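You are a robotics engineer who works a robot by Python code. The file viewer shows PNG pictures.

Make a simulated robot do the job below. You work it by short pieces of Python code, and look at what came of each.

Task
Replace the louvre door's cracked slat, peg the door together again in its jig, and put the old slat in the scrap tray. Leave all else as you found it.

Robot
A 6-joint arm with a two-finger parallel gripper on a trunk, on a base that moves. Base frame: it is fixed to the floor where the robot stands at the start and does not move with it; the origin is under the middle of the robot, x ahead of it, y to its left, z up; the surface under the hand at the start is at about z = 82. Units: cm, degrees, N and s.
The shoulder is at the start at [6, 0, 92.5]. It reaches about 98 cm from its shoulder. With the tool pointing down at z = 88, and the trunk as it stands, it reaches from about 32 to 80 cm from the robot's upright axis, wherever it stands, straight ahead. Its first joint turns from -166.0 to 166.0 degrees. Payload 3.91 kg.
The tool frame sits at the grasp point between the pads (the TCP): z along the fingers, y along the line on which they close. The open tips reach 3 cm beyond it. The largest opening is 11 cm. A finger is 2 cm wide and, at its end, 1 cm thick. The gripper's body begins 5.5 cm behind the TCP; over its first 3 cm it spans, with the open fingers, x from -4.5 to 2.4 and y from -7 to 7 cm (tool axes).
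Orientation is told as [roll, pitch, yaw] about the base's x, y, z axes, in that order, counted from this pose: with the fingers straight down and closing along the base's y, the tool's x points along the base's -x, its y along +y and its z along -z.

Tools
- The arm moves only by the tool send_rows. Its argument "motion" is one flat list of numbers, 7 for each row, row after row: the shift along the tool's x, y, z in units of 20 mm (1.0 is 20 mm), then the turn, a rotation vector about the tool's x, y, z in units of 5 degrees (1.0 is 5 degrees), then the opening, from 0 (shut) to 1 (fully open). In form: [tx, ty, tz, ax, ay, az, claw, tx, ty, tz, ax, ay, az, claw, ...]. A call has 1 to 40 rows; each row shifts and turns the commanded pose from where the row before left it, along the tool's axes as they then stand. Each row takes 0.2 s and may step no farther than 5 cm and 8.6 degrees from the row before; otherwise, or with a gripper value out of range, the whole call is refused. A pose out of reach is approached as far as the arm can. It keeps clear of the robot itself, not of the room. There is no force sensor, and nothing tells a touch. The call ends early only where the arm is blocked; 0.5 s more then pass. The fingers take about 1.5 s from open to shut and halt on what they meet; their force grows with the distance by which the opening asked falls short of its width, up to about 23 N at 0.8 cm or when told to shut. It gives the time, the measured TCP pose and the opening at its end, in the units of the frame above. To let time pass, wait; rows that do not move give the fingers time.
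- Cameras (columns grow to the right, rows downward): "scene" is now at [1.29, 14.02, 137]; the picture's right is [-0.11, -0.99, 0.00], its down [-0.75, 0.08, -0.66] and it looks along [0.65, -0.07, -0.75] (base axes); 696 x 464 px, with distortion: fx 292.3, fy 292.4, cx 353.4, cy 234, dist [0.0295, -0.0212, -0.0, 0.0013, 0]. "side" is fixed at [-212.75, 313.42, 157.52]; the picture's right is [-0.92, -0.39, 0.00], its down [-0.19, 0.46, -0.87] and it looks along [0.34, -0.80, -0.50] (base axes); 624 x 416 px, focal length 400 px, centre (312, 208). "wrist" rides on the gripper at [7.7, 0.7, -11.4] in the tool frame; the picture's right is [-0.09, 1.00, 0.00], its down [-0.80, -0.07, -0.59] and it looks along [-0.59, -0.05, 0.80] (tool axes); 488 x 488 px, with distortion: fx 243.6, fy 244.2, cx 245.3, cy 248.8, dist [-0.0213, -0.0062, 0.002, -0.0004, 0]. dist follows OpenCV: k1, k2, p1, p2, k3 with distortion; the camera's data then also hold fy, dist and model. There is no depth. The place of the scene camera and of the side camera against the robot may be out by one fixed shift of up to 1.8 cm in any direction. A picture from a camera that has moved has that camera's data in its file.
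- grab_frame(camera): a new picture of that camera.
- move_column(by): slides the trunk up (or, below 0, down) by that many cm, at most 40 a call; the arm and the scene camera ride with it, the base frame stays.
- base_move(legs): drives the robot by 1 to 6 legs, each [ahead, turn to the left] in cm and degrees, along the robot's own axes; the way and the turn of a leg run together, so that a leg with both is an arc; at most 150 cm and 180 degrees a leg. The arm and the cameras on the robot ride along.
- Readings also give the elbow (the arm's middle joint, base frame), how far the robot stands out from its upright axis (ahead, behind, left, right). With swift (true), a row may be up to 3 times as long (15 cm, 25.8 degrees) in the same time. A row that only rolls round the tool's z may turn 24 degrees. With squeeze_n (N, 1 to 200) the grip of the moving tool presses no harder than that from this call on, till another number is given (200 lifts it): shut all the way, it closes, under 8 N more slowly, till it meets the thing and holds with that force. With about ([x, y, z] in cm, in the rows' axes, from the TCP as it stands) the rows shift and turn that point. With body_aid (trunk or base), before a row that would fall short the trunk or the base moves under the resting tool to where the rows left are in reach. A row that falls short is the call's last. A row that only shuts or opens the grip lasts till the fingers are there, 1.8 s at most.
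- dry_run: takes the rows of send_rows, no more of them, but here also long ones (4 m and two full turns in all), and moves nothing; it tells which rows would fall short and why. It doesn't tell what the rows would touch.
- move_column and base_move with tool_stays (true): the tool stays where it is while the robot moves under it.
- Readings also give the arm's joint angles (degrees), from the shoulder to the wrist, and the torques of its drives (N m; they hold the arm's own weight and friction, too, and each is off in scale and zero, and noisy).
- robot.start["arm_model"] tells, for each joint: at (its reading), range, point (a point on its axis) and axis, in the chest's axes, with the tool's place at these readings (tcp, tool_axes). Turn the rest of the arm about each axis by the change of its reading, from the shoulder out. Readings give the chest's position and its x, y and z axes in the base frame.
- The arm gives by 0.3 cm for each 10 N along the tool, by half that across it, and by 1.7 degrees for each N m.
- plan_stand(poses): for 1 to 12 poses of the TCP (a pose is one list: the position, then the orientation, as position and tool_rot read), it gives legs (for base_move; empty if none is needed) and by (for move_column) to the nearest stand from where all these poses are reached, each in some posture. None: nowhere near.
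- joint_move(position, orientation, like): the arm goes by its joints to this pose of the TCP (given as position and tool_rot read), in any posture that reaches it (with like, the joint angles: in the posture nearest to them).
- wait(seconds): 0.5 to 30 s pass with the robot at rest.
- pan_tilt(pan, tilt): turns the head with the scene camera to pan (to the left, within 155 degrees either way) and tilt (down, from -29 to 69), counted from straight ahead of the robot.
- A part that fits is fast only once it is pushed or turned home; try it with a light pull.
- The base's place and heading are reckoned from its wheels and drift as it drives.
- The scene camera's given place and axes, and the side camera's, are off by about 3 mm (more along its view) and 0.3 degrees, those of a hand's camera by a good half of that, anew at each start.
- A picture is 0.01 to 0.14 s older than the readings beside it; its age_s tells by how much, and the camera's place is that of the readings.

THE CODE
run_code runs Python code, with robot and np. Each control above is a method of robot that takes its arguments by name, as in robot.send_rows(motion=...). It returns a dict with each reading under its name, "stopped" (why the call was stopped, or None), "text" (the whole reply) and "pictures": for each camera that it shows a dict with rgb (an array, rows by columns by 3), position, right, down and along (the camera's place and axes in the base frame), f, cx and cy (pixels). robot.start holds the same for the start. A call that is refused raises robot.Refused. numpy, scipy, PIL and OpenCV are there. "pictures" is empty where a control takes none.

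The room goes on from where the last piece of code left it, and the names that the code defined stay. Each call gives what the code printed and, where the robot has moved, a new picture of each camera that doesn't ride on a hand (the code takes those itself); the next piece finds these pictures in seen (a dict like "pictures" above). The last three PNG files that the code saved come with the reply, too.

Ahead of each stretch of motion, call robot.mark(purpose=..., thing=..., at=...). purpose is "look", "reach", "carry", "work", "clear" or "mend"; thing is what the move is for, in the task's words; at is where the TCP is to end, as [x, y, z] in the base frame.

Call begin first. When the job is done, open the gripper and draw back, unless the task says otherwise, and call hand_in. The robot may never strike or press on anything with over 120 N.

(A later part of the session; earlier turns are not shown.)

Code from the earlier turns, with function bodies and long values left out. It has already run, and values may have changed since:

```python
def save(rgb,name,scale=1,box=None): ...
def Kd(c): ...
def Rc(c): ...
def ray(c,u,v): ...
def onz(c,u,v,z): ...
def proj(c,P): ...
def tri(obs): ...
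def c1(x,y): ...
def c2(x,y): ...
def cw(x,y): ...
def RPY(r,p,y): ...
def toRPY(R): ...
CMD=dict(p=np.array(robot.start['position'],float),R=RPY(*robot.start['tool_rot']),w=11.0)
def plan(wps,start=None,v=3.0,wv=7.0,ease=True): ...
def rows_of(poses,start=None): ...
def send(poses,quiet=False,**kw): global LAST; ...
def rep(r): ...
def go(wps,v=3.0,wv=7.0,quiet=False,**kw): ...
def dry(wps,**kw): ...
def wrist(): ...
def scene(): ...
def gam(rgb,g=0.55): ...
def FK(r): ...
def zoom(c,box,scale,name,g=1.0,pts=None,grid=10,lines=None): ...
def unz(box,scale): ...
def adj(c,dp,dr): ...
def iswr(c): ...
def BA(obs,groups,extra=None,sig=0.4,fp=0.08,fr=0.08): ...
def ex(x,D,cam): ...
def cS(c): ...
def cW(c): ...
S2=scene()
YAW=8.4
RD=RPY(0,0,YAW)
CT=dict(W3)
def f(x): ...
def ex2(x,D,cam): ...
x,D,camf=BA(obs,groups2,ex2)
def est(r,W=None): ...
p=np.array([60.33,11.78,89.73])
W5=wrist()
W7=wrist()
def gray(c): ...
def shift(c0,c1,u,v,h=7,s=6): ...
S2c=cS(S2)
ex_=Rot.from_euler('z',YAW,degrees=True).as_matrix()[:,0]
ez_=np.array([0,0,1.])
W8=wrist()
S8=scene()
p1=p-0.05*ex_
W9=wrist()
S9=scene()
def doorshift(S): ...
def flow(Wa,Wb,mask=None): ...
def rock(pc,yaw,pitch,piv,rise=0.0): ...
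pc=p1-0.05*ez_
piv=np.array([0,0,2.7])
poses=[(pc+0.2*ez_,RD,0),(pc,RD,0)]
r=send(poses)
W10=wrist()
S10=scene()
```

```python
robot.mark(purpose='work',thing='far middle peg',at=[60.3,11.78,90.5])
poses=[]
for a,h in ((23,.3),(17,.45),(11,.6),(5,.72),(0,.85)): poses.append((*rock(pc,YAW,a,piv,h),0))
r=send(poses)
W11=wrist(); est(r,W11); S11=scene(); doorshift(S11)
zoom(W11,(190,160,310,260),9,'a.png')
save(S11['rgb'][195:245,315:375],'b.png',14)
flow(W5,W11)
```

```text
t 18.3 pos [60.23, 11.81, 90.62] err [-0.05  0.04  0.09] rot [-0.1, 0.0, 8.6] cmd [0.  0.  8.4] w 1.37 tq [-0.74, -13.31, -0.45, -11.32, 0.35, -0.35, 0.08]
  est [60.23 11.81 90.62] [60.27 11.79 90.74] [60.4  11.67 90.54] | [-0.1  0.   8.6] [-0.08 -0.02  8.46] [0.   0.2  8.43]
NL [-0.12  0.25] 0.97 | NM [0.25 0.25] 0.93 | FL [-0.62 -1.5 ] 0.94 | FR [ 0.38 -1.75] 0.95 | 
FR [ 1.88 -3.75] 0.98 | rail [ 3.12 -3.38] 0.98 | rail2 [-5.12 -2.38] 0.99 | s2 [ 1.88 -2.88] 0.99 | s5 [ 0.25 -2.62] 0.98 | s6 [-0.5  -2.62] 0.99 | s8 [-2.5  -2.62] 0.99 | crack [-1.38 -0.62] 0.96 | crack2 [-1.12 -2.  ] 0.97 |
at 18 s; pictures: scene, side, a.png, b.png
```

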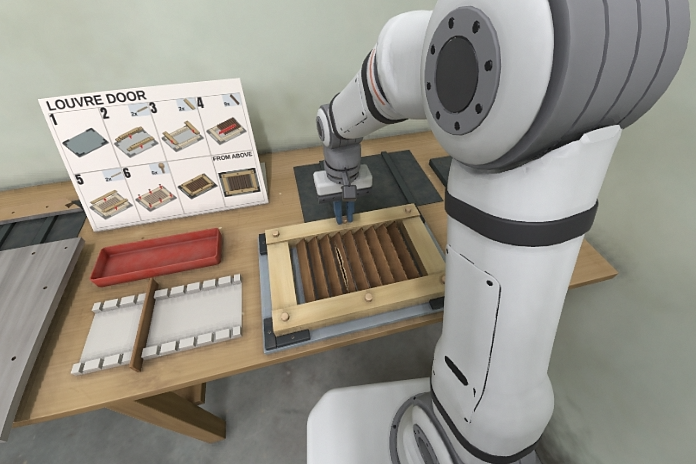

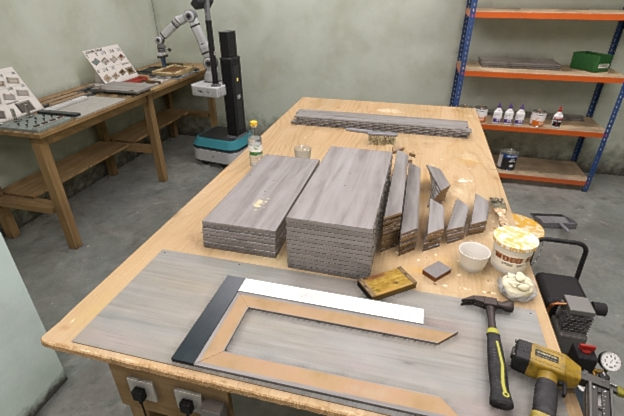

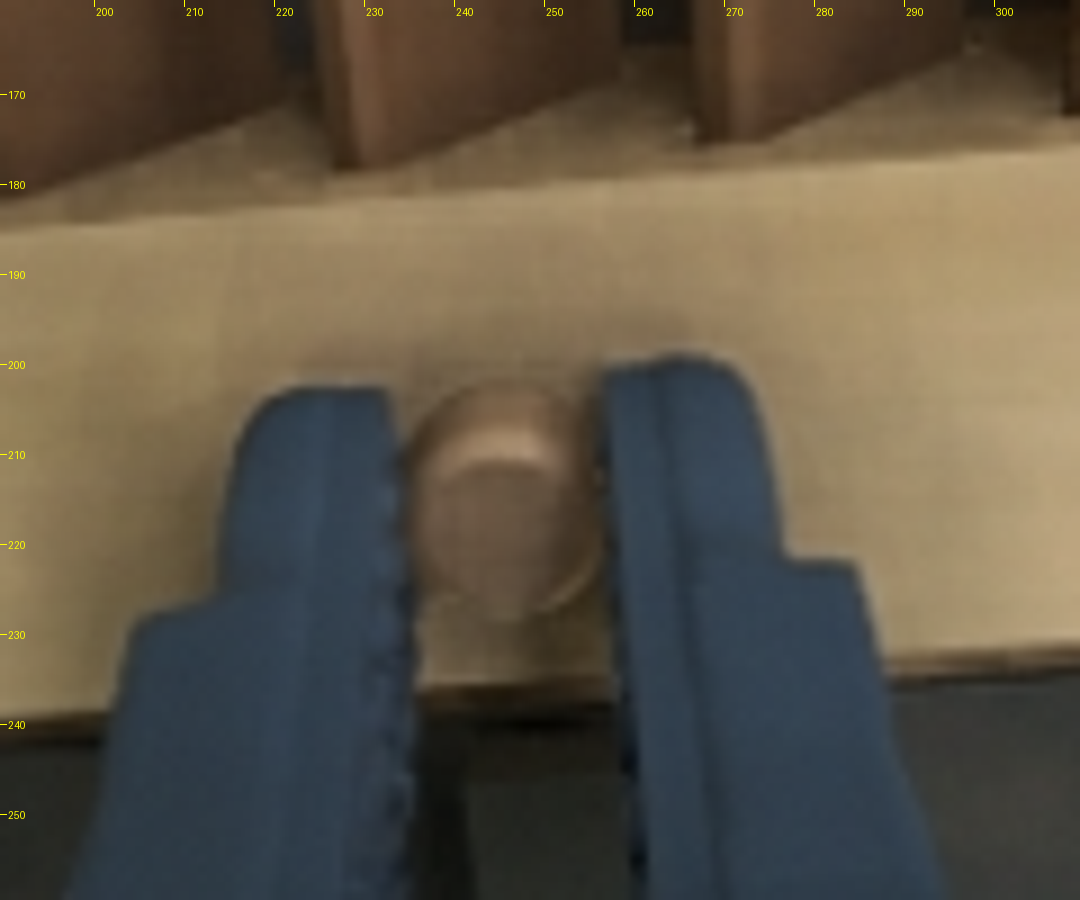

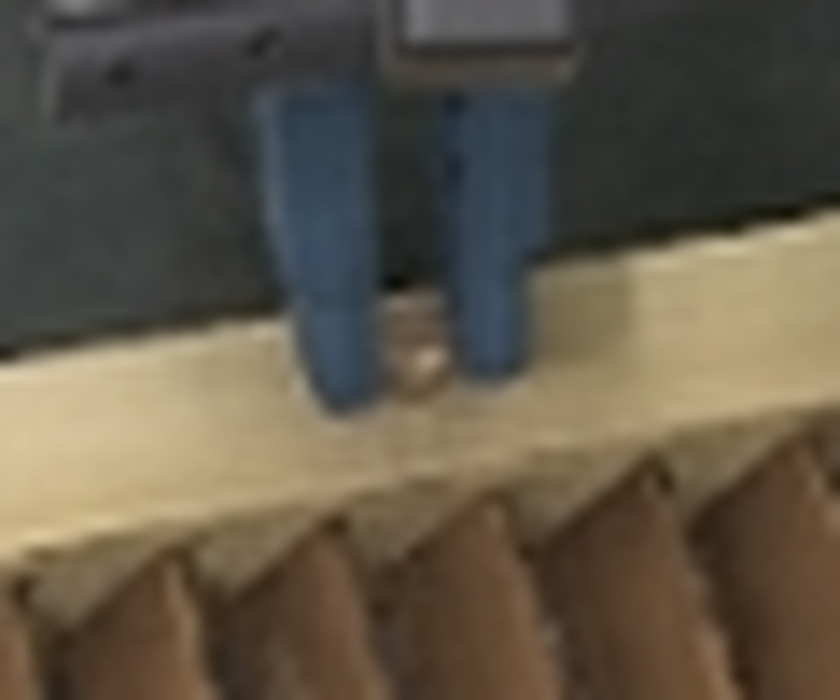

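```python
robot.mark(purpose='work',thing='far middle peg',at=[60.3,11.78,89.95])
r=send([(pc+0.55*ez_,RD,0),(pc+0.3*ez_,RD,0),(pc+0.3*ez_,RD,2.1)])
W12=wrist(); est(r,W12); S12=scene(); doorshift(S12)
zoom(W12,(190,160,310,260),9,'a.png')
save(np.hstack([S2['rgb'][205:240,325:365],S12['rgb'][205:240,325:365]]),'b.png',16)
flow(W5,W12)
```

```text
t 19.1 pos [60.26, 11.73, 90.12] err [-0.02 -0.04  0.14] rot [0.0, -0.1, 8.6] cmd [0.  0.  8.4] w 2.06 tq [0.39, -11.28, -0.37, -8.57, -0.04, 0.02, 0.07]
  est [60.26 11.73 90.12] [60.25 11.75 90.23] [60.32 11.74 90.02] | [ 0.  -0.1  8.6] [ 0.03 -0.21  8.6 ] [ 0.18 -0.07  8.52]
NL [-0.25  0.38] 0.97 | NM [0.   0.38] 0.94 | FL [0.   0.12] 0.98 | FR [0.   0.12] 0.98 | 
FR [ 3.25 -2.62] 0.99 | rail [ 3.5  -2.25] 0.99 | rail2 [-4.5  -1.38] 0.99 | s2 [ 2.12 -2.  ] 0.99 | s5 [ 1.   -1.88] 0.99 | s6 [ 0.12 -1.75] 0.99 | s8 [-1.88 -1.62] 1.0 | crack [0.  0.5] 0.99 | crack2 [-0.38 -1.62] 0.93 |
at 19 s; pictures: scene, side, a.png, b.png
```

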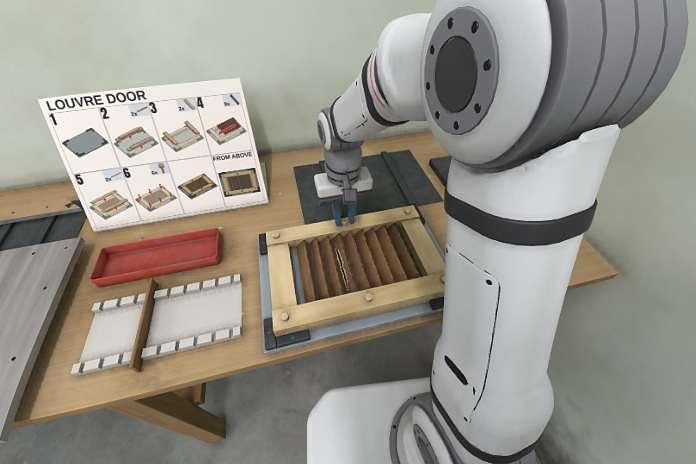

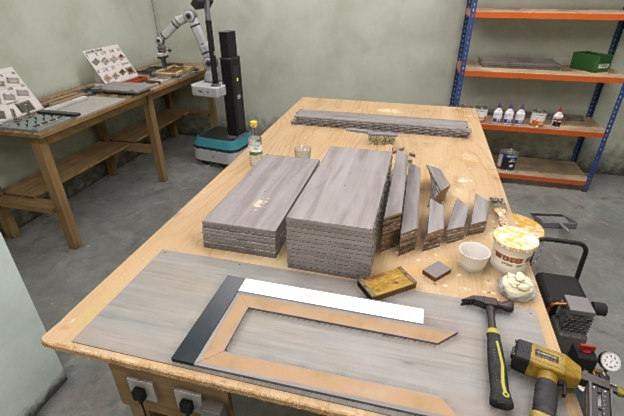

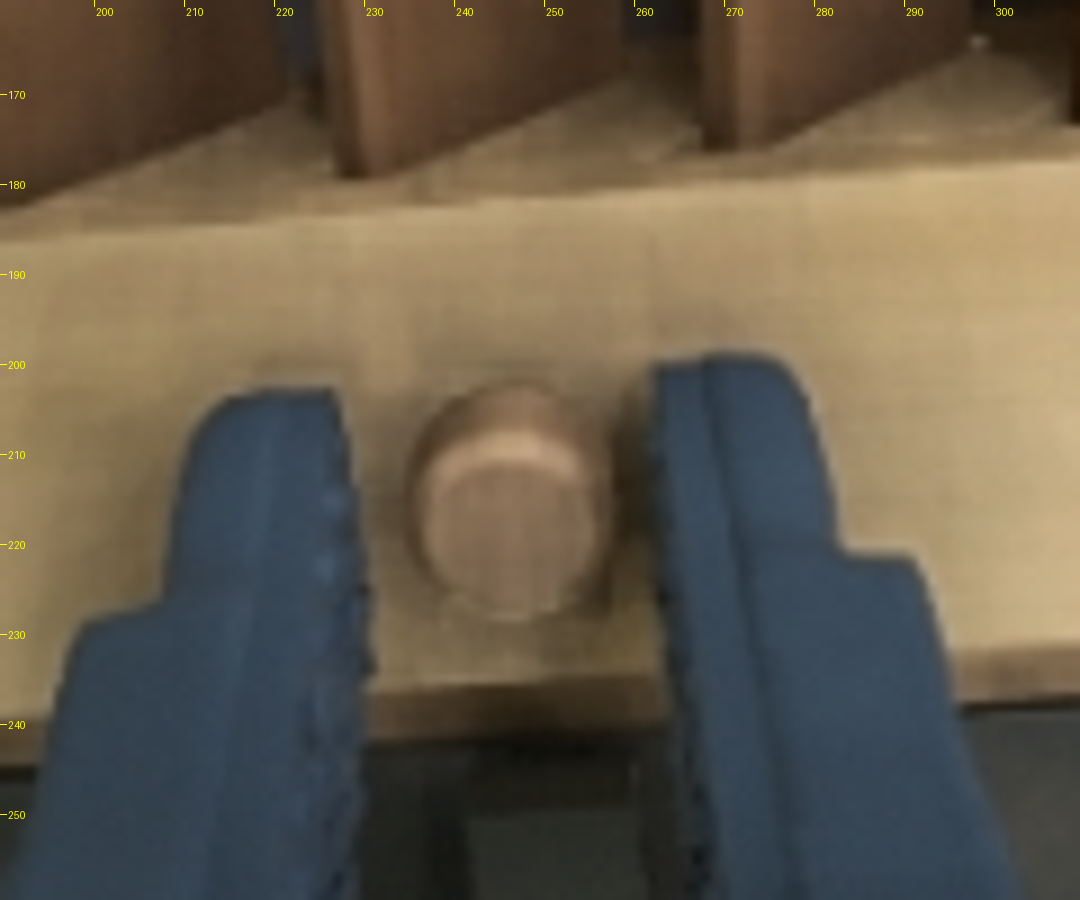

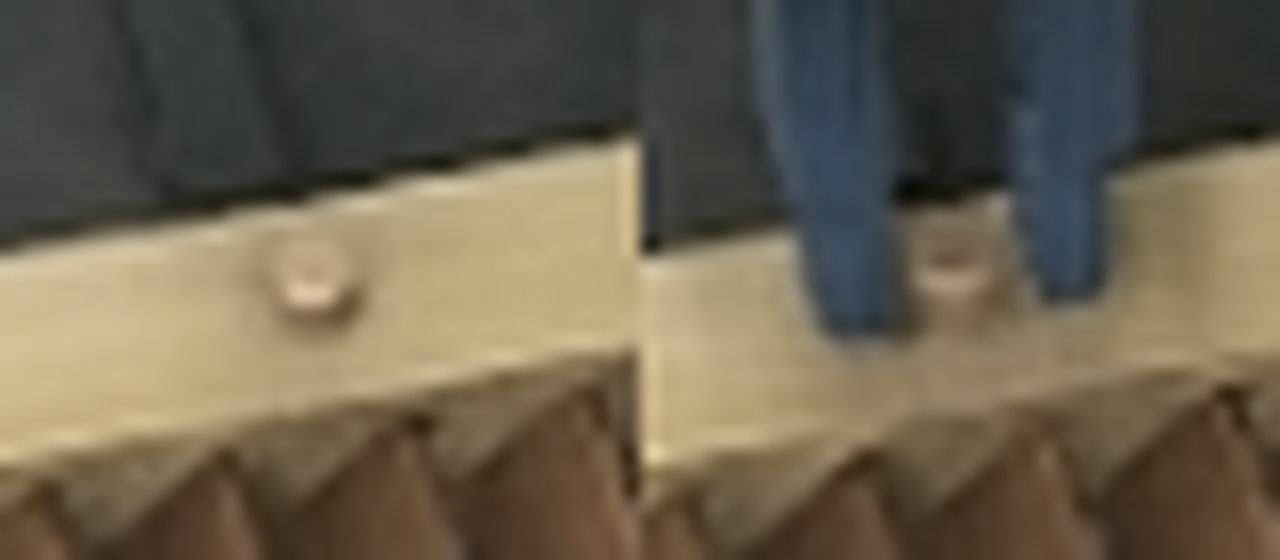

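```python
CTc=adj(CT,[0.02,-0.03,0.11],[0,0,0])
def intool(u,v,z): return onz(CTc,u,v,z)
print('peg in tool',intool(246.2,218.4,2.52),'earlier',intool(245.6,218.3,2.35))
CMD['p']=np.array([60.28,11.74,90.12])
ZC=89.55
def lever_poses(peg_xy,out0,amax,off=0.5,yaw=YAW,push=0.12):
    """tips on the cap, head off-centre by off; rock away from the robot"""
    pc=np.array([peg_xy[0],peg_xy[1],ZC+0.03])+off*ex_
    h=0.33+out0; piv=np.array([off,0,3-h]); a=0.97+off
    P=[]
    n=int(np.ceil(amax/5.5))
    for i in range(1,n+1):
        t=np.radians(amax*i/n); rise=a*np.sin(t)+h*(np.cos(t)-1)-push*min(1,i/1.5)-0.03
        P.append((*rock(pc,yaw,amax*i/n,piv,rise),0))
    return pc,P,rise+push
peg=np.array([60.28,11.74,0])+RD@intool(246.2,218.4,2.52); print(peg)
pc,P,stroke=lever_poses(peg,0.3,33); print(stroke)
robot.mark(purpose='work',thing='far middle peg',at=[60.3,11.78,90.4])
poses=[(pc+0.25*ez_-0.2*ex_,RD,2.1),(pc,RD,2.1),(pc,RD,0)]+P
r=send(poses)
W13=wrist(); est(r,W13); S13=scene(); doorshift(S13)
pe,Re,_=P[-1]
up=np.array([peg[0],peg[1],90.45])
poses=[(pe,Re,2.2)]+plan([(up,RD,2.2)],start=dict(p=pe,R=Re,w=2.2),wv=8)
r=send(poses)
W14=wrist(); est(r,W14); S14=scene(); doorshift(S14)
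zoom(W13,(190,160,310,260),9,'a.png')
zoom(W14,(190,160,310,260),9,'c.png')
save(np.hstack([S2['rgb'][200:240,325:365],S13['rgb'][200:240,325:365],S14['rgb'][200:240,325:365]]),'b.png',12)
```

```text
peg in tool [0.02 0.02 2.52] earlier [ 0.12 -0.01  2.35]
[60.26 11.76 -2.52]
0.6689818392777069
t 21.9 pos [62.12, 11.94, 89.54] err [ 0.17 -0.07  0.07] rot [0.0, 32.5, 8.3] cmd [-0.  33.   8.4] w 1.37 tq [1.04, -14.19, -0.46, -7.06, -0.52, 0.33, 0.04]
  est [62.12 11.94 89.54] [62.09 12.03 89.72] [62.15 11.96 89.46] | [ 0.  32.5  8.3] [ 0.16 32.41  8.49] [ 0.21 32.55  8.42]
NL [-0.12  0.38] 0.97 | NM [0.12 0.38] 0.93 | FL [0.12 0.38] 0.97 | FR [-0.5 -6. ] 0.13 | 
t 23.7 pos [60.19, 11.87, 90.42] err [-0.07  0.11 -0.03] rot [0.1, -0.1, 8.6] cmd [0.  0.  8.4] w 2.2 tq [0.23, -10.92, -0.16, -8.78, 0.09, -0.08, 0.08]
  est [60.19 11.87 90.42] [60.16 11.83 90.54] [60.24 11.71 90.34] | [ 0.1 -0.1  8.6] [0.08 0.   8.64] [ 0.15 -0.03  8.52]
NL [-0.12  0.25] 0.97 | NM [0.   0.38] 0.93 | FL [0.   0.38] 0.97 | FR [0.12 0.25] 0.98 |
at 24 s; pictures: scene, side, a.png, c.png, b.png
```

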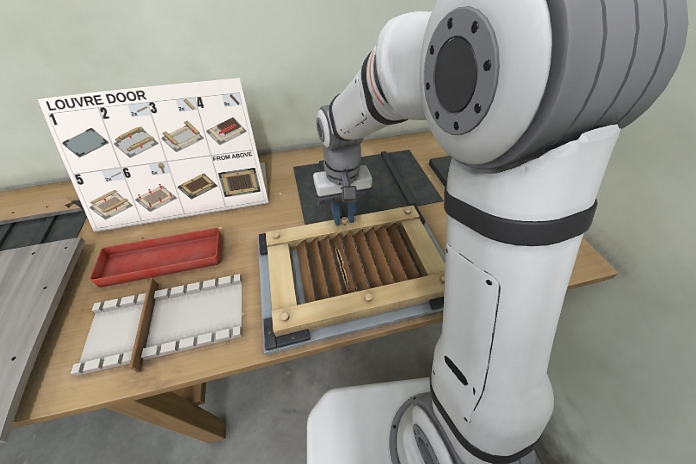

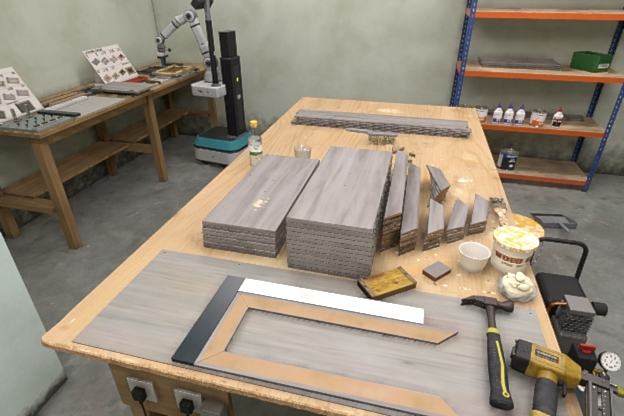

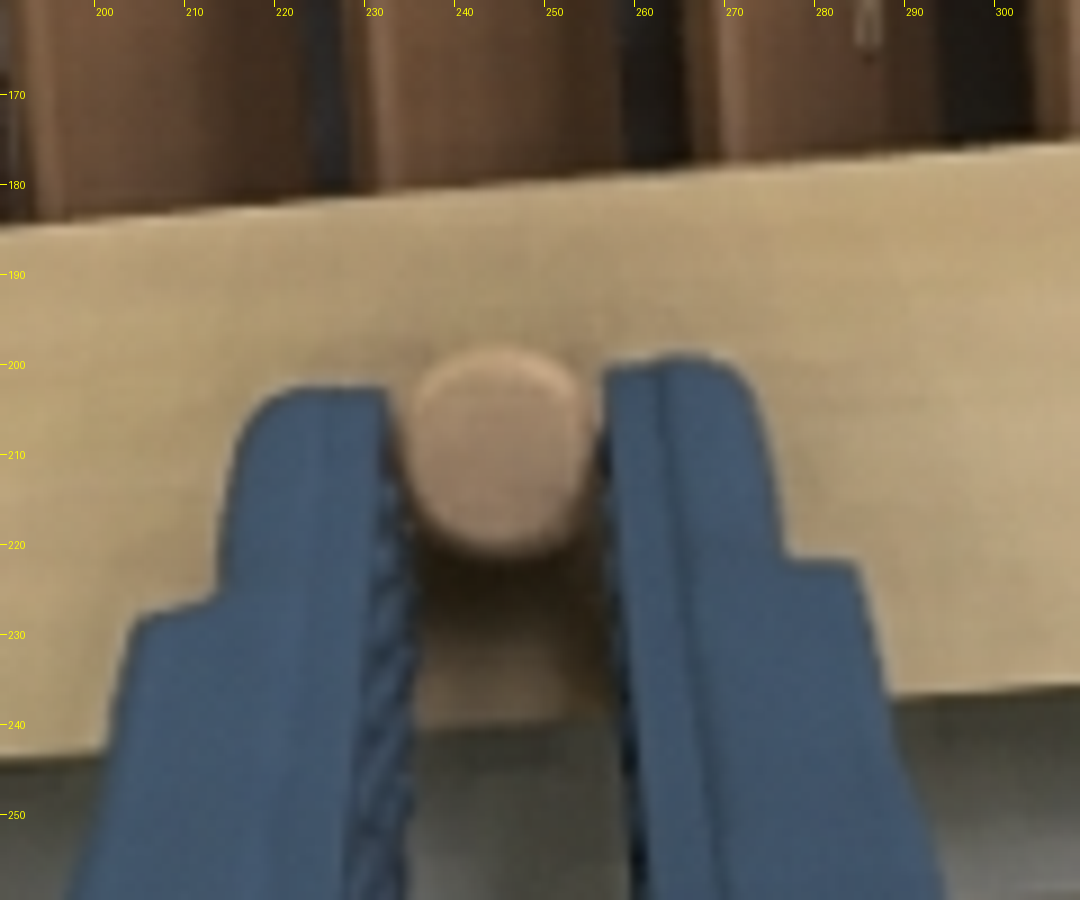

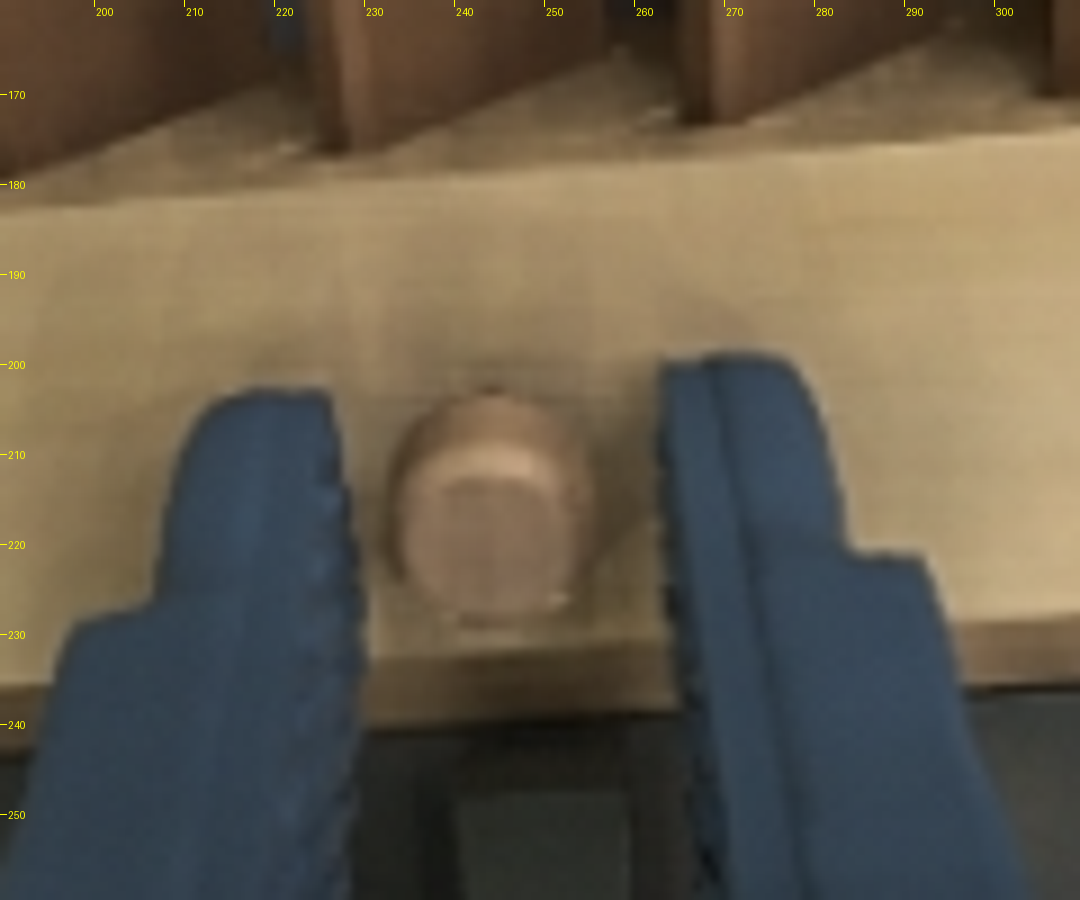

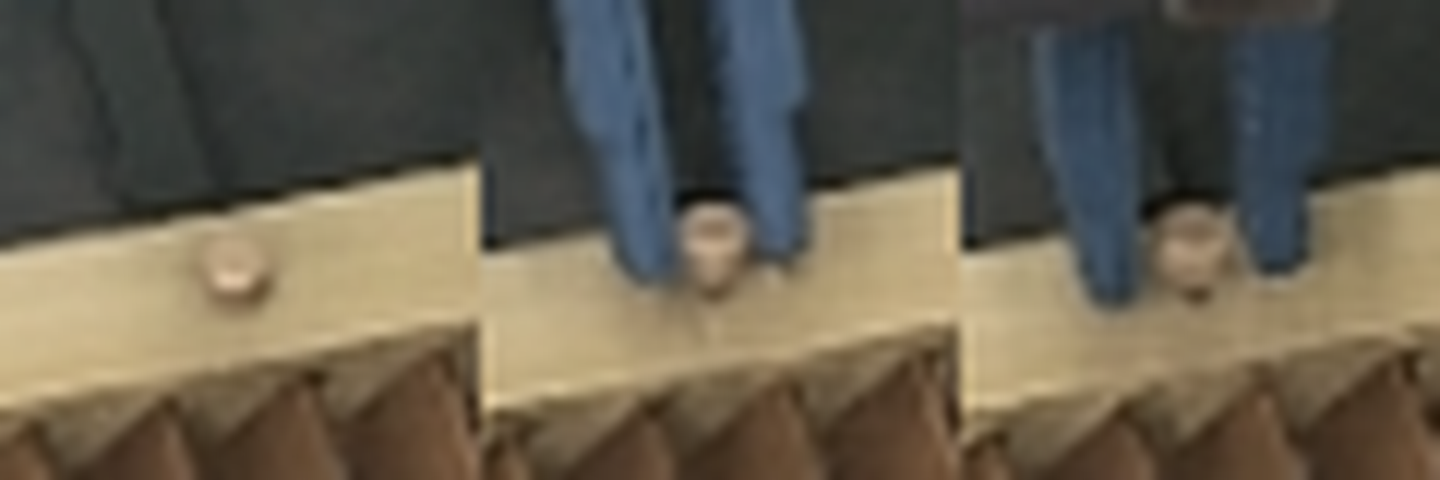

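```python
pg=np.array([60.3,11.68,90.3])
robot.mark(purpose='work',thing='far middle peg',at=[60.3,11.7,90.85])
r=send([(pg,RD,2.0),(pg,RD,0),(pg+0.27*ez_,RD,0),(pg+0.55*ez_,RD,0)])
W15=wrist(); est(r,W15); S15=scene(); doorshift(S15)
zoom(W15,(190,160,310,260),9,'a.png')
flow(W14,W15)
```

```text
t 25.2 pos [60.33, 11.64, 90.54] err [ 0.03 -0.04 -0.31] rot [0.1, -0.1, 8.5] cmd [0.  0.  8.4] w 1.38 tq [0.94, -12.75, -0.24, -9.85, -0.15, 0.24, 0.03]
  est [60.33 11.64 90.54] [60.21 11.71 90.7 ] [60.34 11.59 90.4 ] | [ 0.1 -0.1  8.5] [ 0.17 -0.09  8.58] [ 0.22 -0.01  8.59]
NL [-0.12  0.5 ] 0.97 | NM [0.25 0.5 ] 0.93 | FL [-0.12 -0.38] 0.96 | FR [ 0.5 -0.5] 0.97 | 
FR [-1.75  0.62] 0.96 | rail [-0.62  0.12] 0.99 | rail2 [ 4.12 -0.5 ] 0.99 | s2 [0.38 0.  ] 1.0 | s5 [1.38 0.  ] 0.99 | s6 [ 1.75 -0.12] 0.99 | s8 [ 3.   -0.38] 0.99 | crack [ 2.5  -1.38] 0.98 | crack2 [2.25 0.12] 0.93 |
at 25 s; pictures: scene, side, a.png
```

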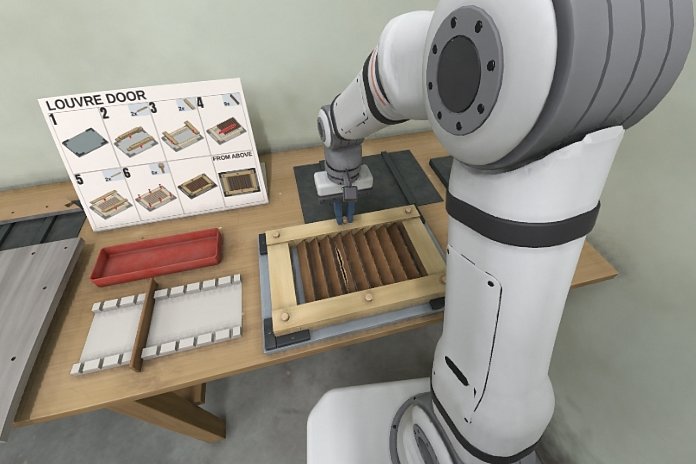

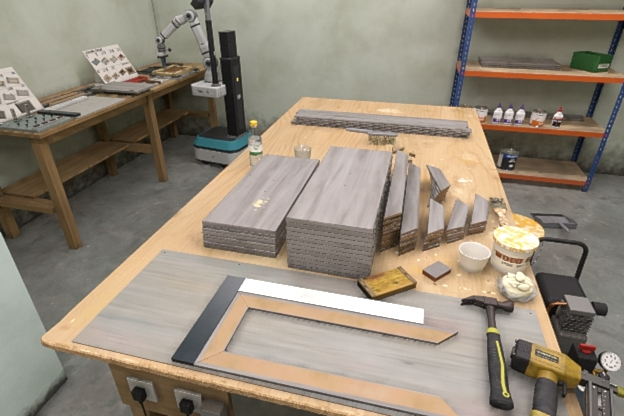

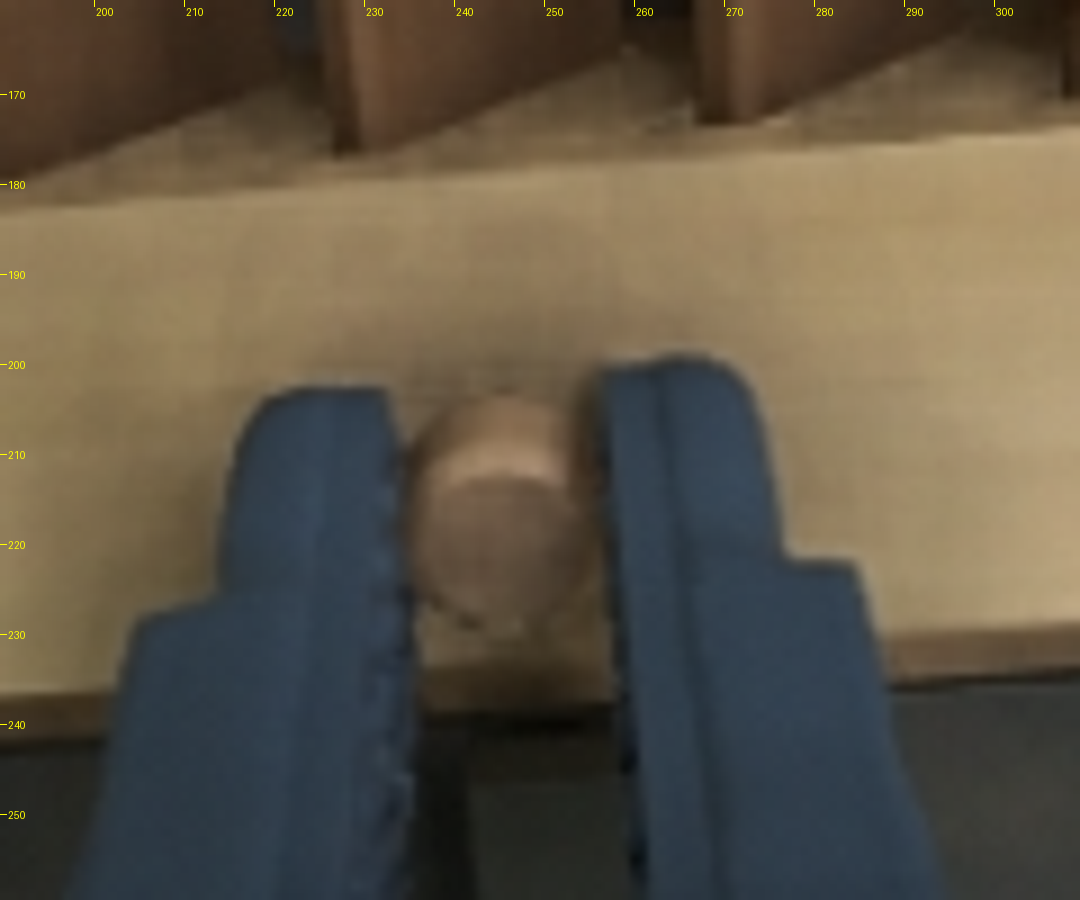

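```python
peg=np.array([60.29,11.70,0])
pc,P,stroke=lever_poses(peg,0.9,35,off=0.55,push=0.1); print(stroke)
robot.mark(purpose='work',thing='far middle peg',at=[60.3,11.7,91.0])
poses=[(pg+0.05*ez_,RD,0),(pg+0.05*ez_,RD,2.0),(pc+0.3*ez_-0.2*ex_,RD,2.0),(pc,RD,2.0),(pc,RD,0)]+P
r=send(poses)
W16=wrist(); est(r,W16); S16=scene(); doorshift(S16)
pe,Re,_=P[-1]
up=np.array([peg[0],peg[1],90.9])
poses=[(pe,Re,2.1)]+plan([(up,RD,2.1)],start=dict(p=pe,R=Re,w=2.1),wv=8)
r=send(poses)
W17=wrist(); est(r,W17); S17=scene(); doorshift(S17)
zoom(W16,(190,160,310,260),9,'a.png')
zoom(W17,(190,160,310,260),9,'c.png')
save(np.hstack([S14['rgb'][200:240,325:365],S16['rgb'][200:240,325:365],S17['rgb'][200:240,325:365]]),'b.png',12)
```

```text
0.6193931977290499
t 28.8 pos [61.75, 12.06, 89.53] err [0.01 0.15 0.07] rot [-0.2, 34.5, 8.5] cmd [-0.  35.   8.4] w 1.39 tq [-0.49, -14.18, -0.52, -5.44, 0.5, 0.42, 0.05]
  est [61.75 12.06 89.53] [61.77 12.06 89.72] [61.94 11.94 89.41] | [-0.2 34.5  8.5] [-0.18 34.5   8.56] [-0.13 34.51  8.5 ]
NL [-0.12  0.5 ] 0.96 | NM [0.12 0.62] 0.93 | FL [-0.12  0.5 ] 0.96 | FR [-2.25 -6.  ] 0.1 | 
t 30.7 pos [60.15, 11.9, 90.75] err [-0.14  0.2  -0.15] rot [-0.1, -0.1, 8.4] cmd [0.  0.  8.4] w 2.09 tq [0.04, -11.05, -0.26, -8.82, 0.09, 0.05, 0.03]
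  est [60.15 11.9  90.75] [60.12 11.81 90.85] [60.15 11.66 90.61] | [-0.1 -0.1  8.4] [-0.14 -0.13  8.52] [-0.11  0.02  8.37]
NL [-0.12  0.25] 0.97 | NM [0.   0.38] 0.93 | FL [-0.25  0.38] 0.96 | FR [-0.12  0.38] 0.98 |
at 31 s; pictures: scene, side, a.png, c.png, b.png
```

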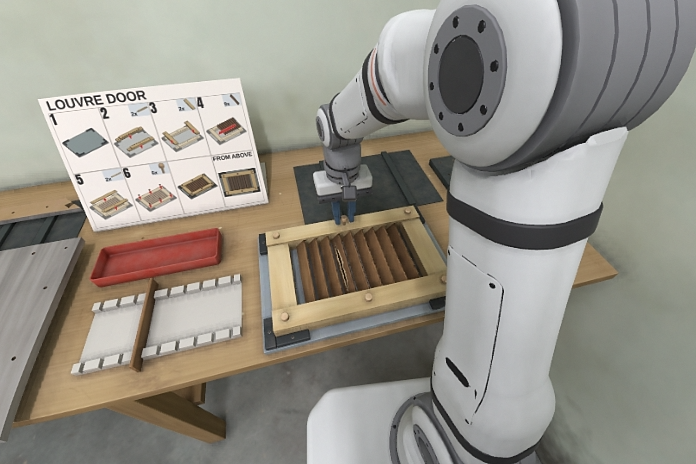

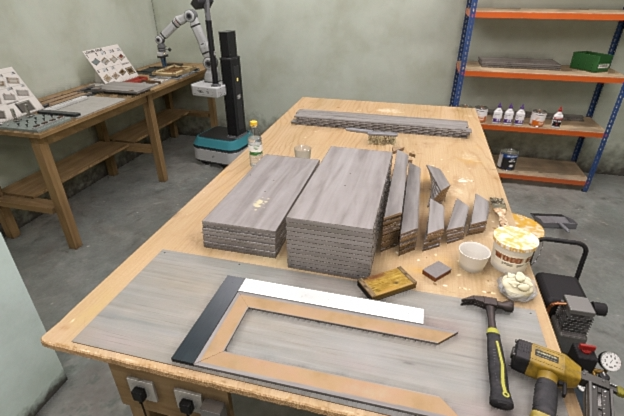

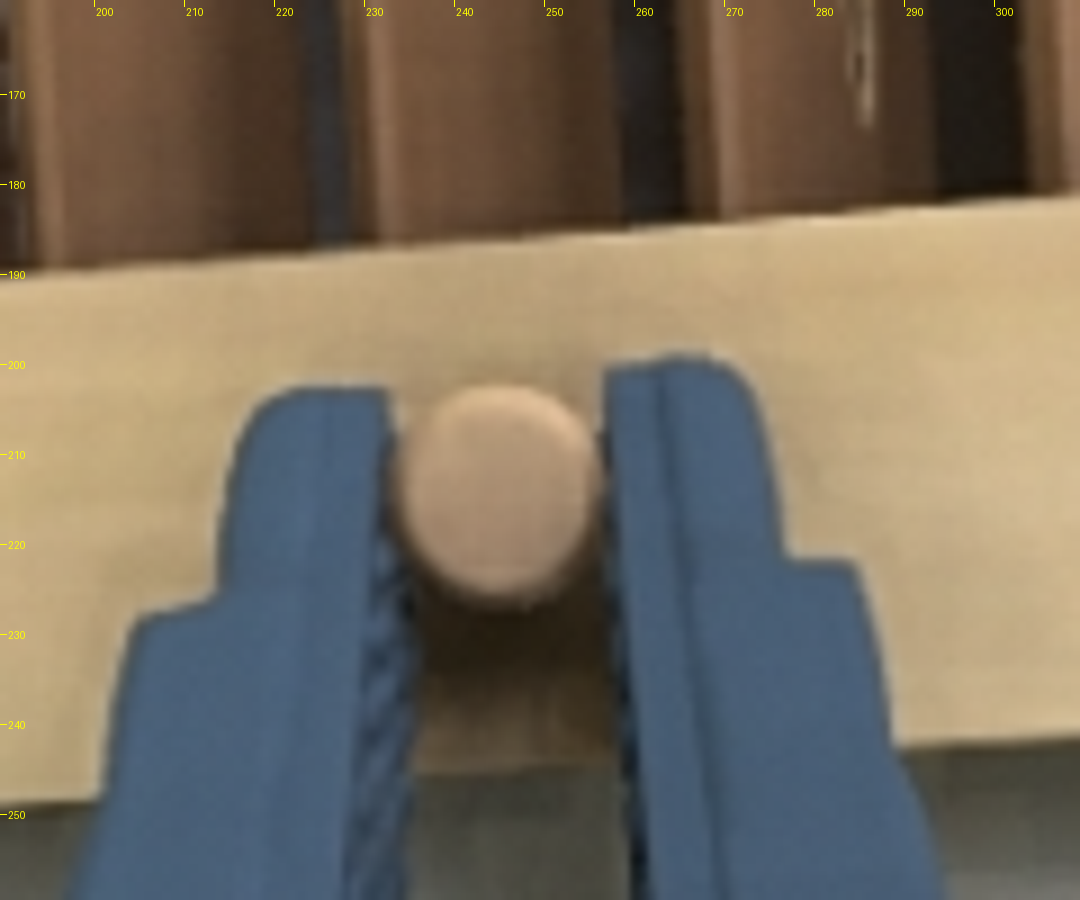

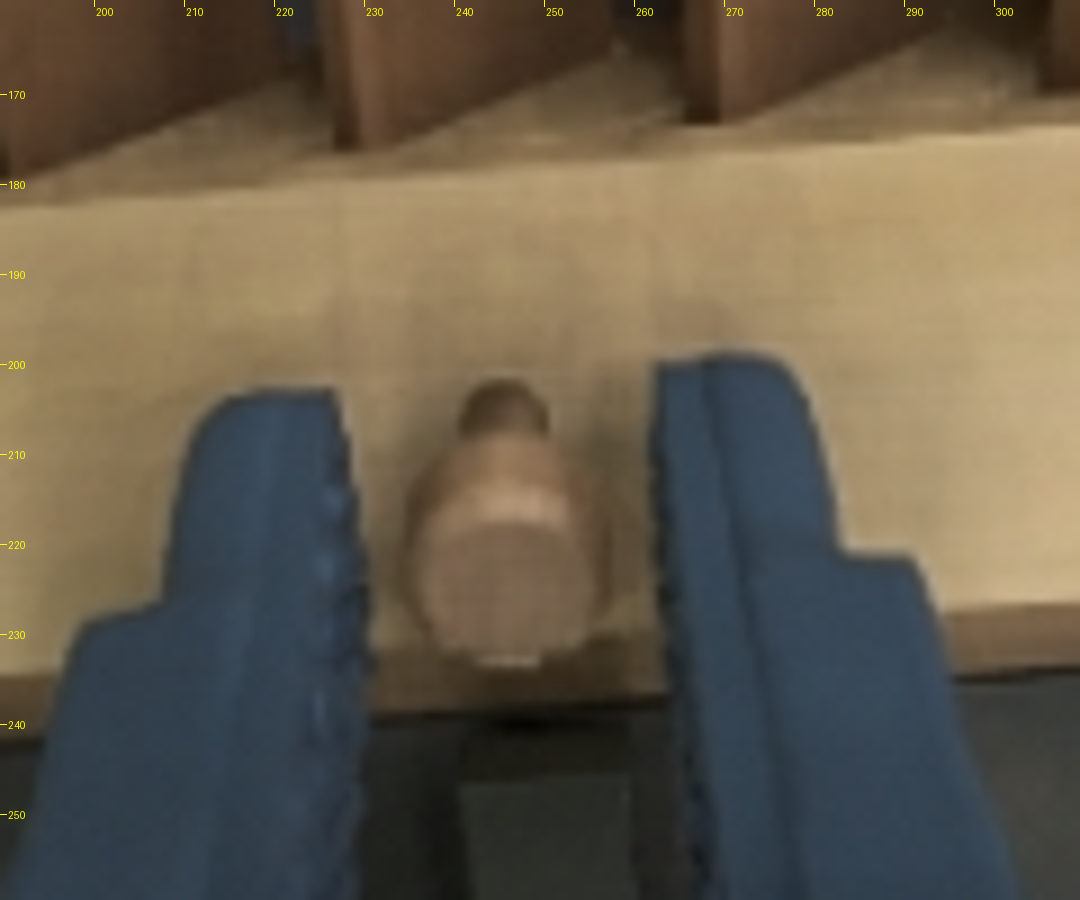

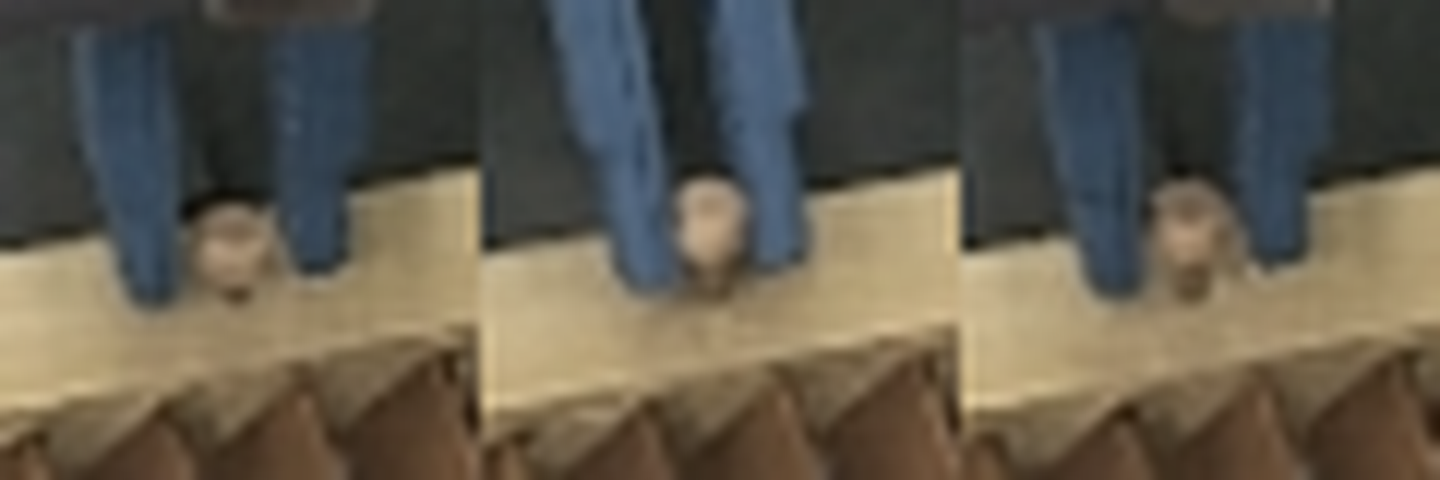

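```python
print(intool(246.0,223.0,90.75-88.8), intool(245.5,206.2,90.75-86.5))
pg=np.array([60.29,11.70,90.9])
robot.mark(purpose='work',thing='far middle peg',at=[60.3,11.7,91.6])
r=send([(pg,RD,0),(pg+0.35*ez_,RD,0),(pg+0.7*ez_,RD,0)])
W18=wrist(); est(r,W18); S18=scene(); doorshift(S18)
zoom(W18,(190,160,310,260),9,'a.png')
flow(W17,W18)
```

```text
[0.01 0.01 1.95] [ 0.02 -0.02  4.25]
t 31.9 pos [60.39, 11.78, 91.4] err [ 0.1   0.08 -0.2 ] rot [-0.1, -0.1, 8.4] cmd [0.  0.  8.4] w 1.37 tq [0.02, -11.73, -0.27, -9.24, -0.14, -0.08, 0.08]
  est [60.39 11.78 91.4 ] [60.28 11.77 91.54] [60.3  11.58 91.3 ] | [-0.1 -0.1  8.4] [-0.14 -0.13  8.52] [-0.02  0.02  8.39]
NL [-0.12  0.38] 0.97 | NM [0.12 0.5 ] 0.93 | FL [0.12 0.12] 0.97 | FR [0.25 0.12] 0.98 | 
FR [ 4.12 -6.  ] 0.97 | rail [ 4.5  -5.12] 0.99 | rail2 [-4.62 -4.5 ] 0.98 | s2 [ 2.12 -4.88] 0.99 | s5 [ 0.38 -4.75] 0.99 | s6 [-0.62 -4.62] 0.98 | s8 [-3.   -4.62] 0.99 | crack [-0.75 -2.62] 0.99 | crack2 [-1.   -4.75] 0.99 |
at 32 s; pictures: scene, side, a.png
```

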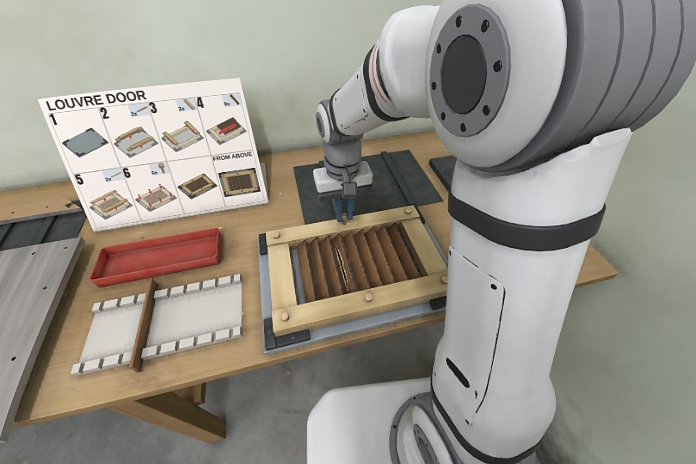

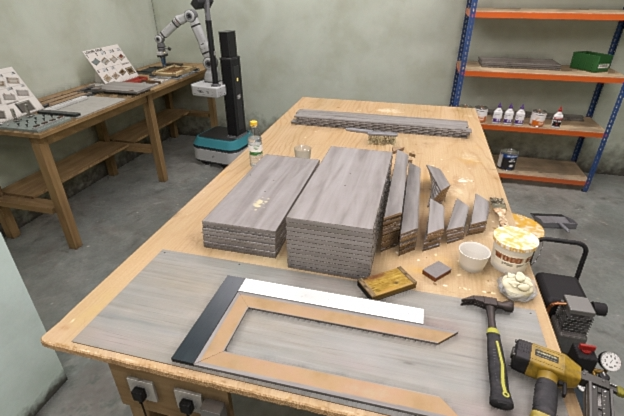

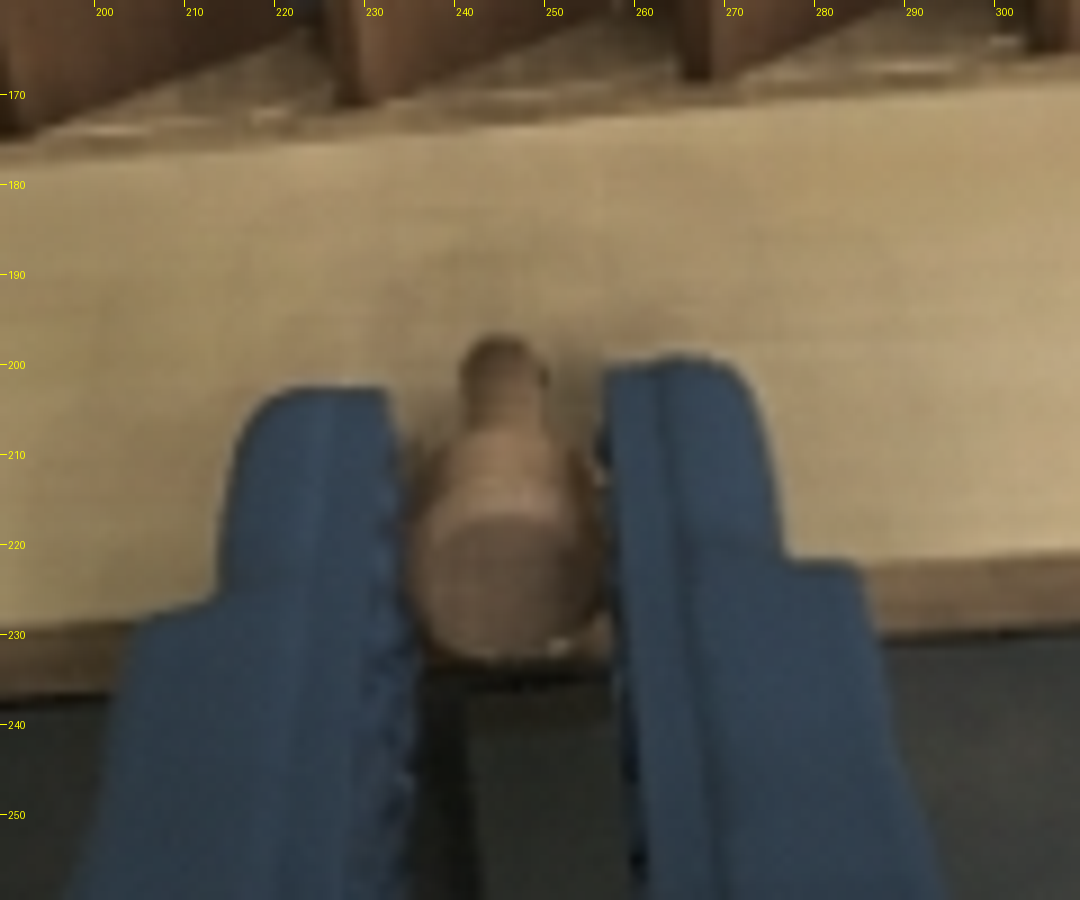

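```python
robot.mark(purpose='carry',thing='far middle peg',at=[72.8,-21.1,91])
r=go([(pg+1.6*ez_,RD,0,0.45),(pg+3.4*ez_,RD,0,0.9)])
W19=wrist(); est(r,W19); S19=scene(); doorshift(S19)
zoom(W19,(205,160,285,250),12,'a.png')
save(S19['rgb'][195:240,325:365],'b.png',16)
```

```text
t 33.2 pos [60.14, 11.71, 94.18] err [-0.15  0.01 -0.12] rot [-0.1, -0.1, 8.4] cmd [0.  0.  8.4] w 1.37 tq [0.01, -10.67, -0.44, -9.28, -0.04, 0.08, 0.07]
  est [60.14 11.71 94.18] [60.19 11.74 94.22] [60.29 11.58 94.04] | [-0.1 -0.1  8.4] [-0.15 -0.13  8.51] [-0.1   0.01  8.41]
NL [-0.12  0.38] 0.97 | NM [0.12 0.38] 0.93 | FL [0.12 0.12] 0.97 | FR [0.25 0.12] 0.98 |
at 33 s; pictures: scene, side, a.png, b.png
```

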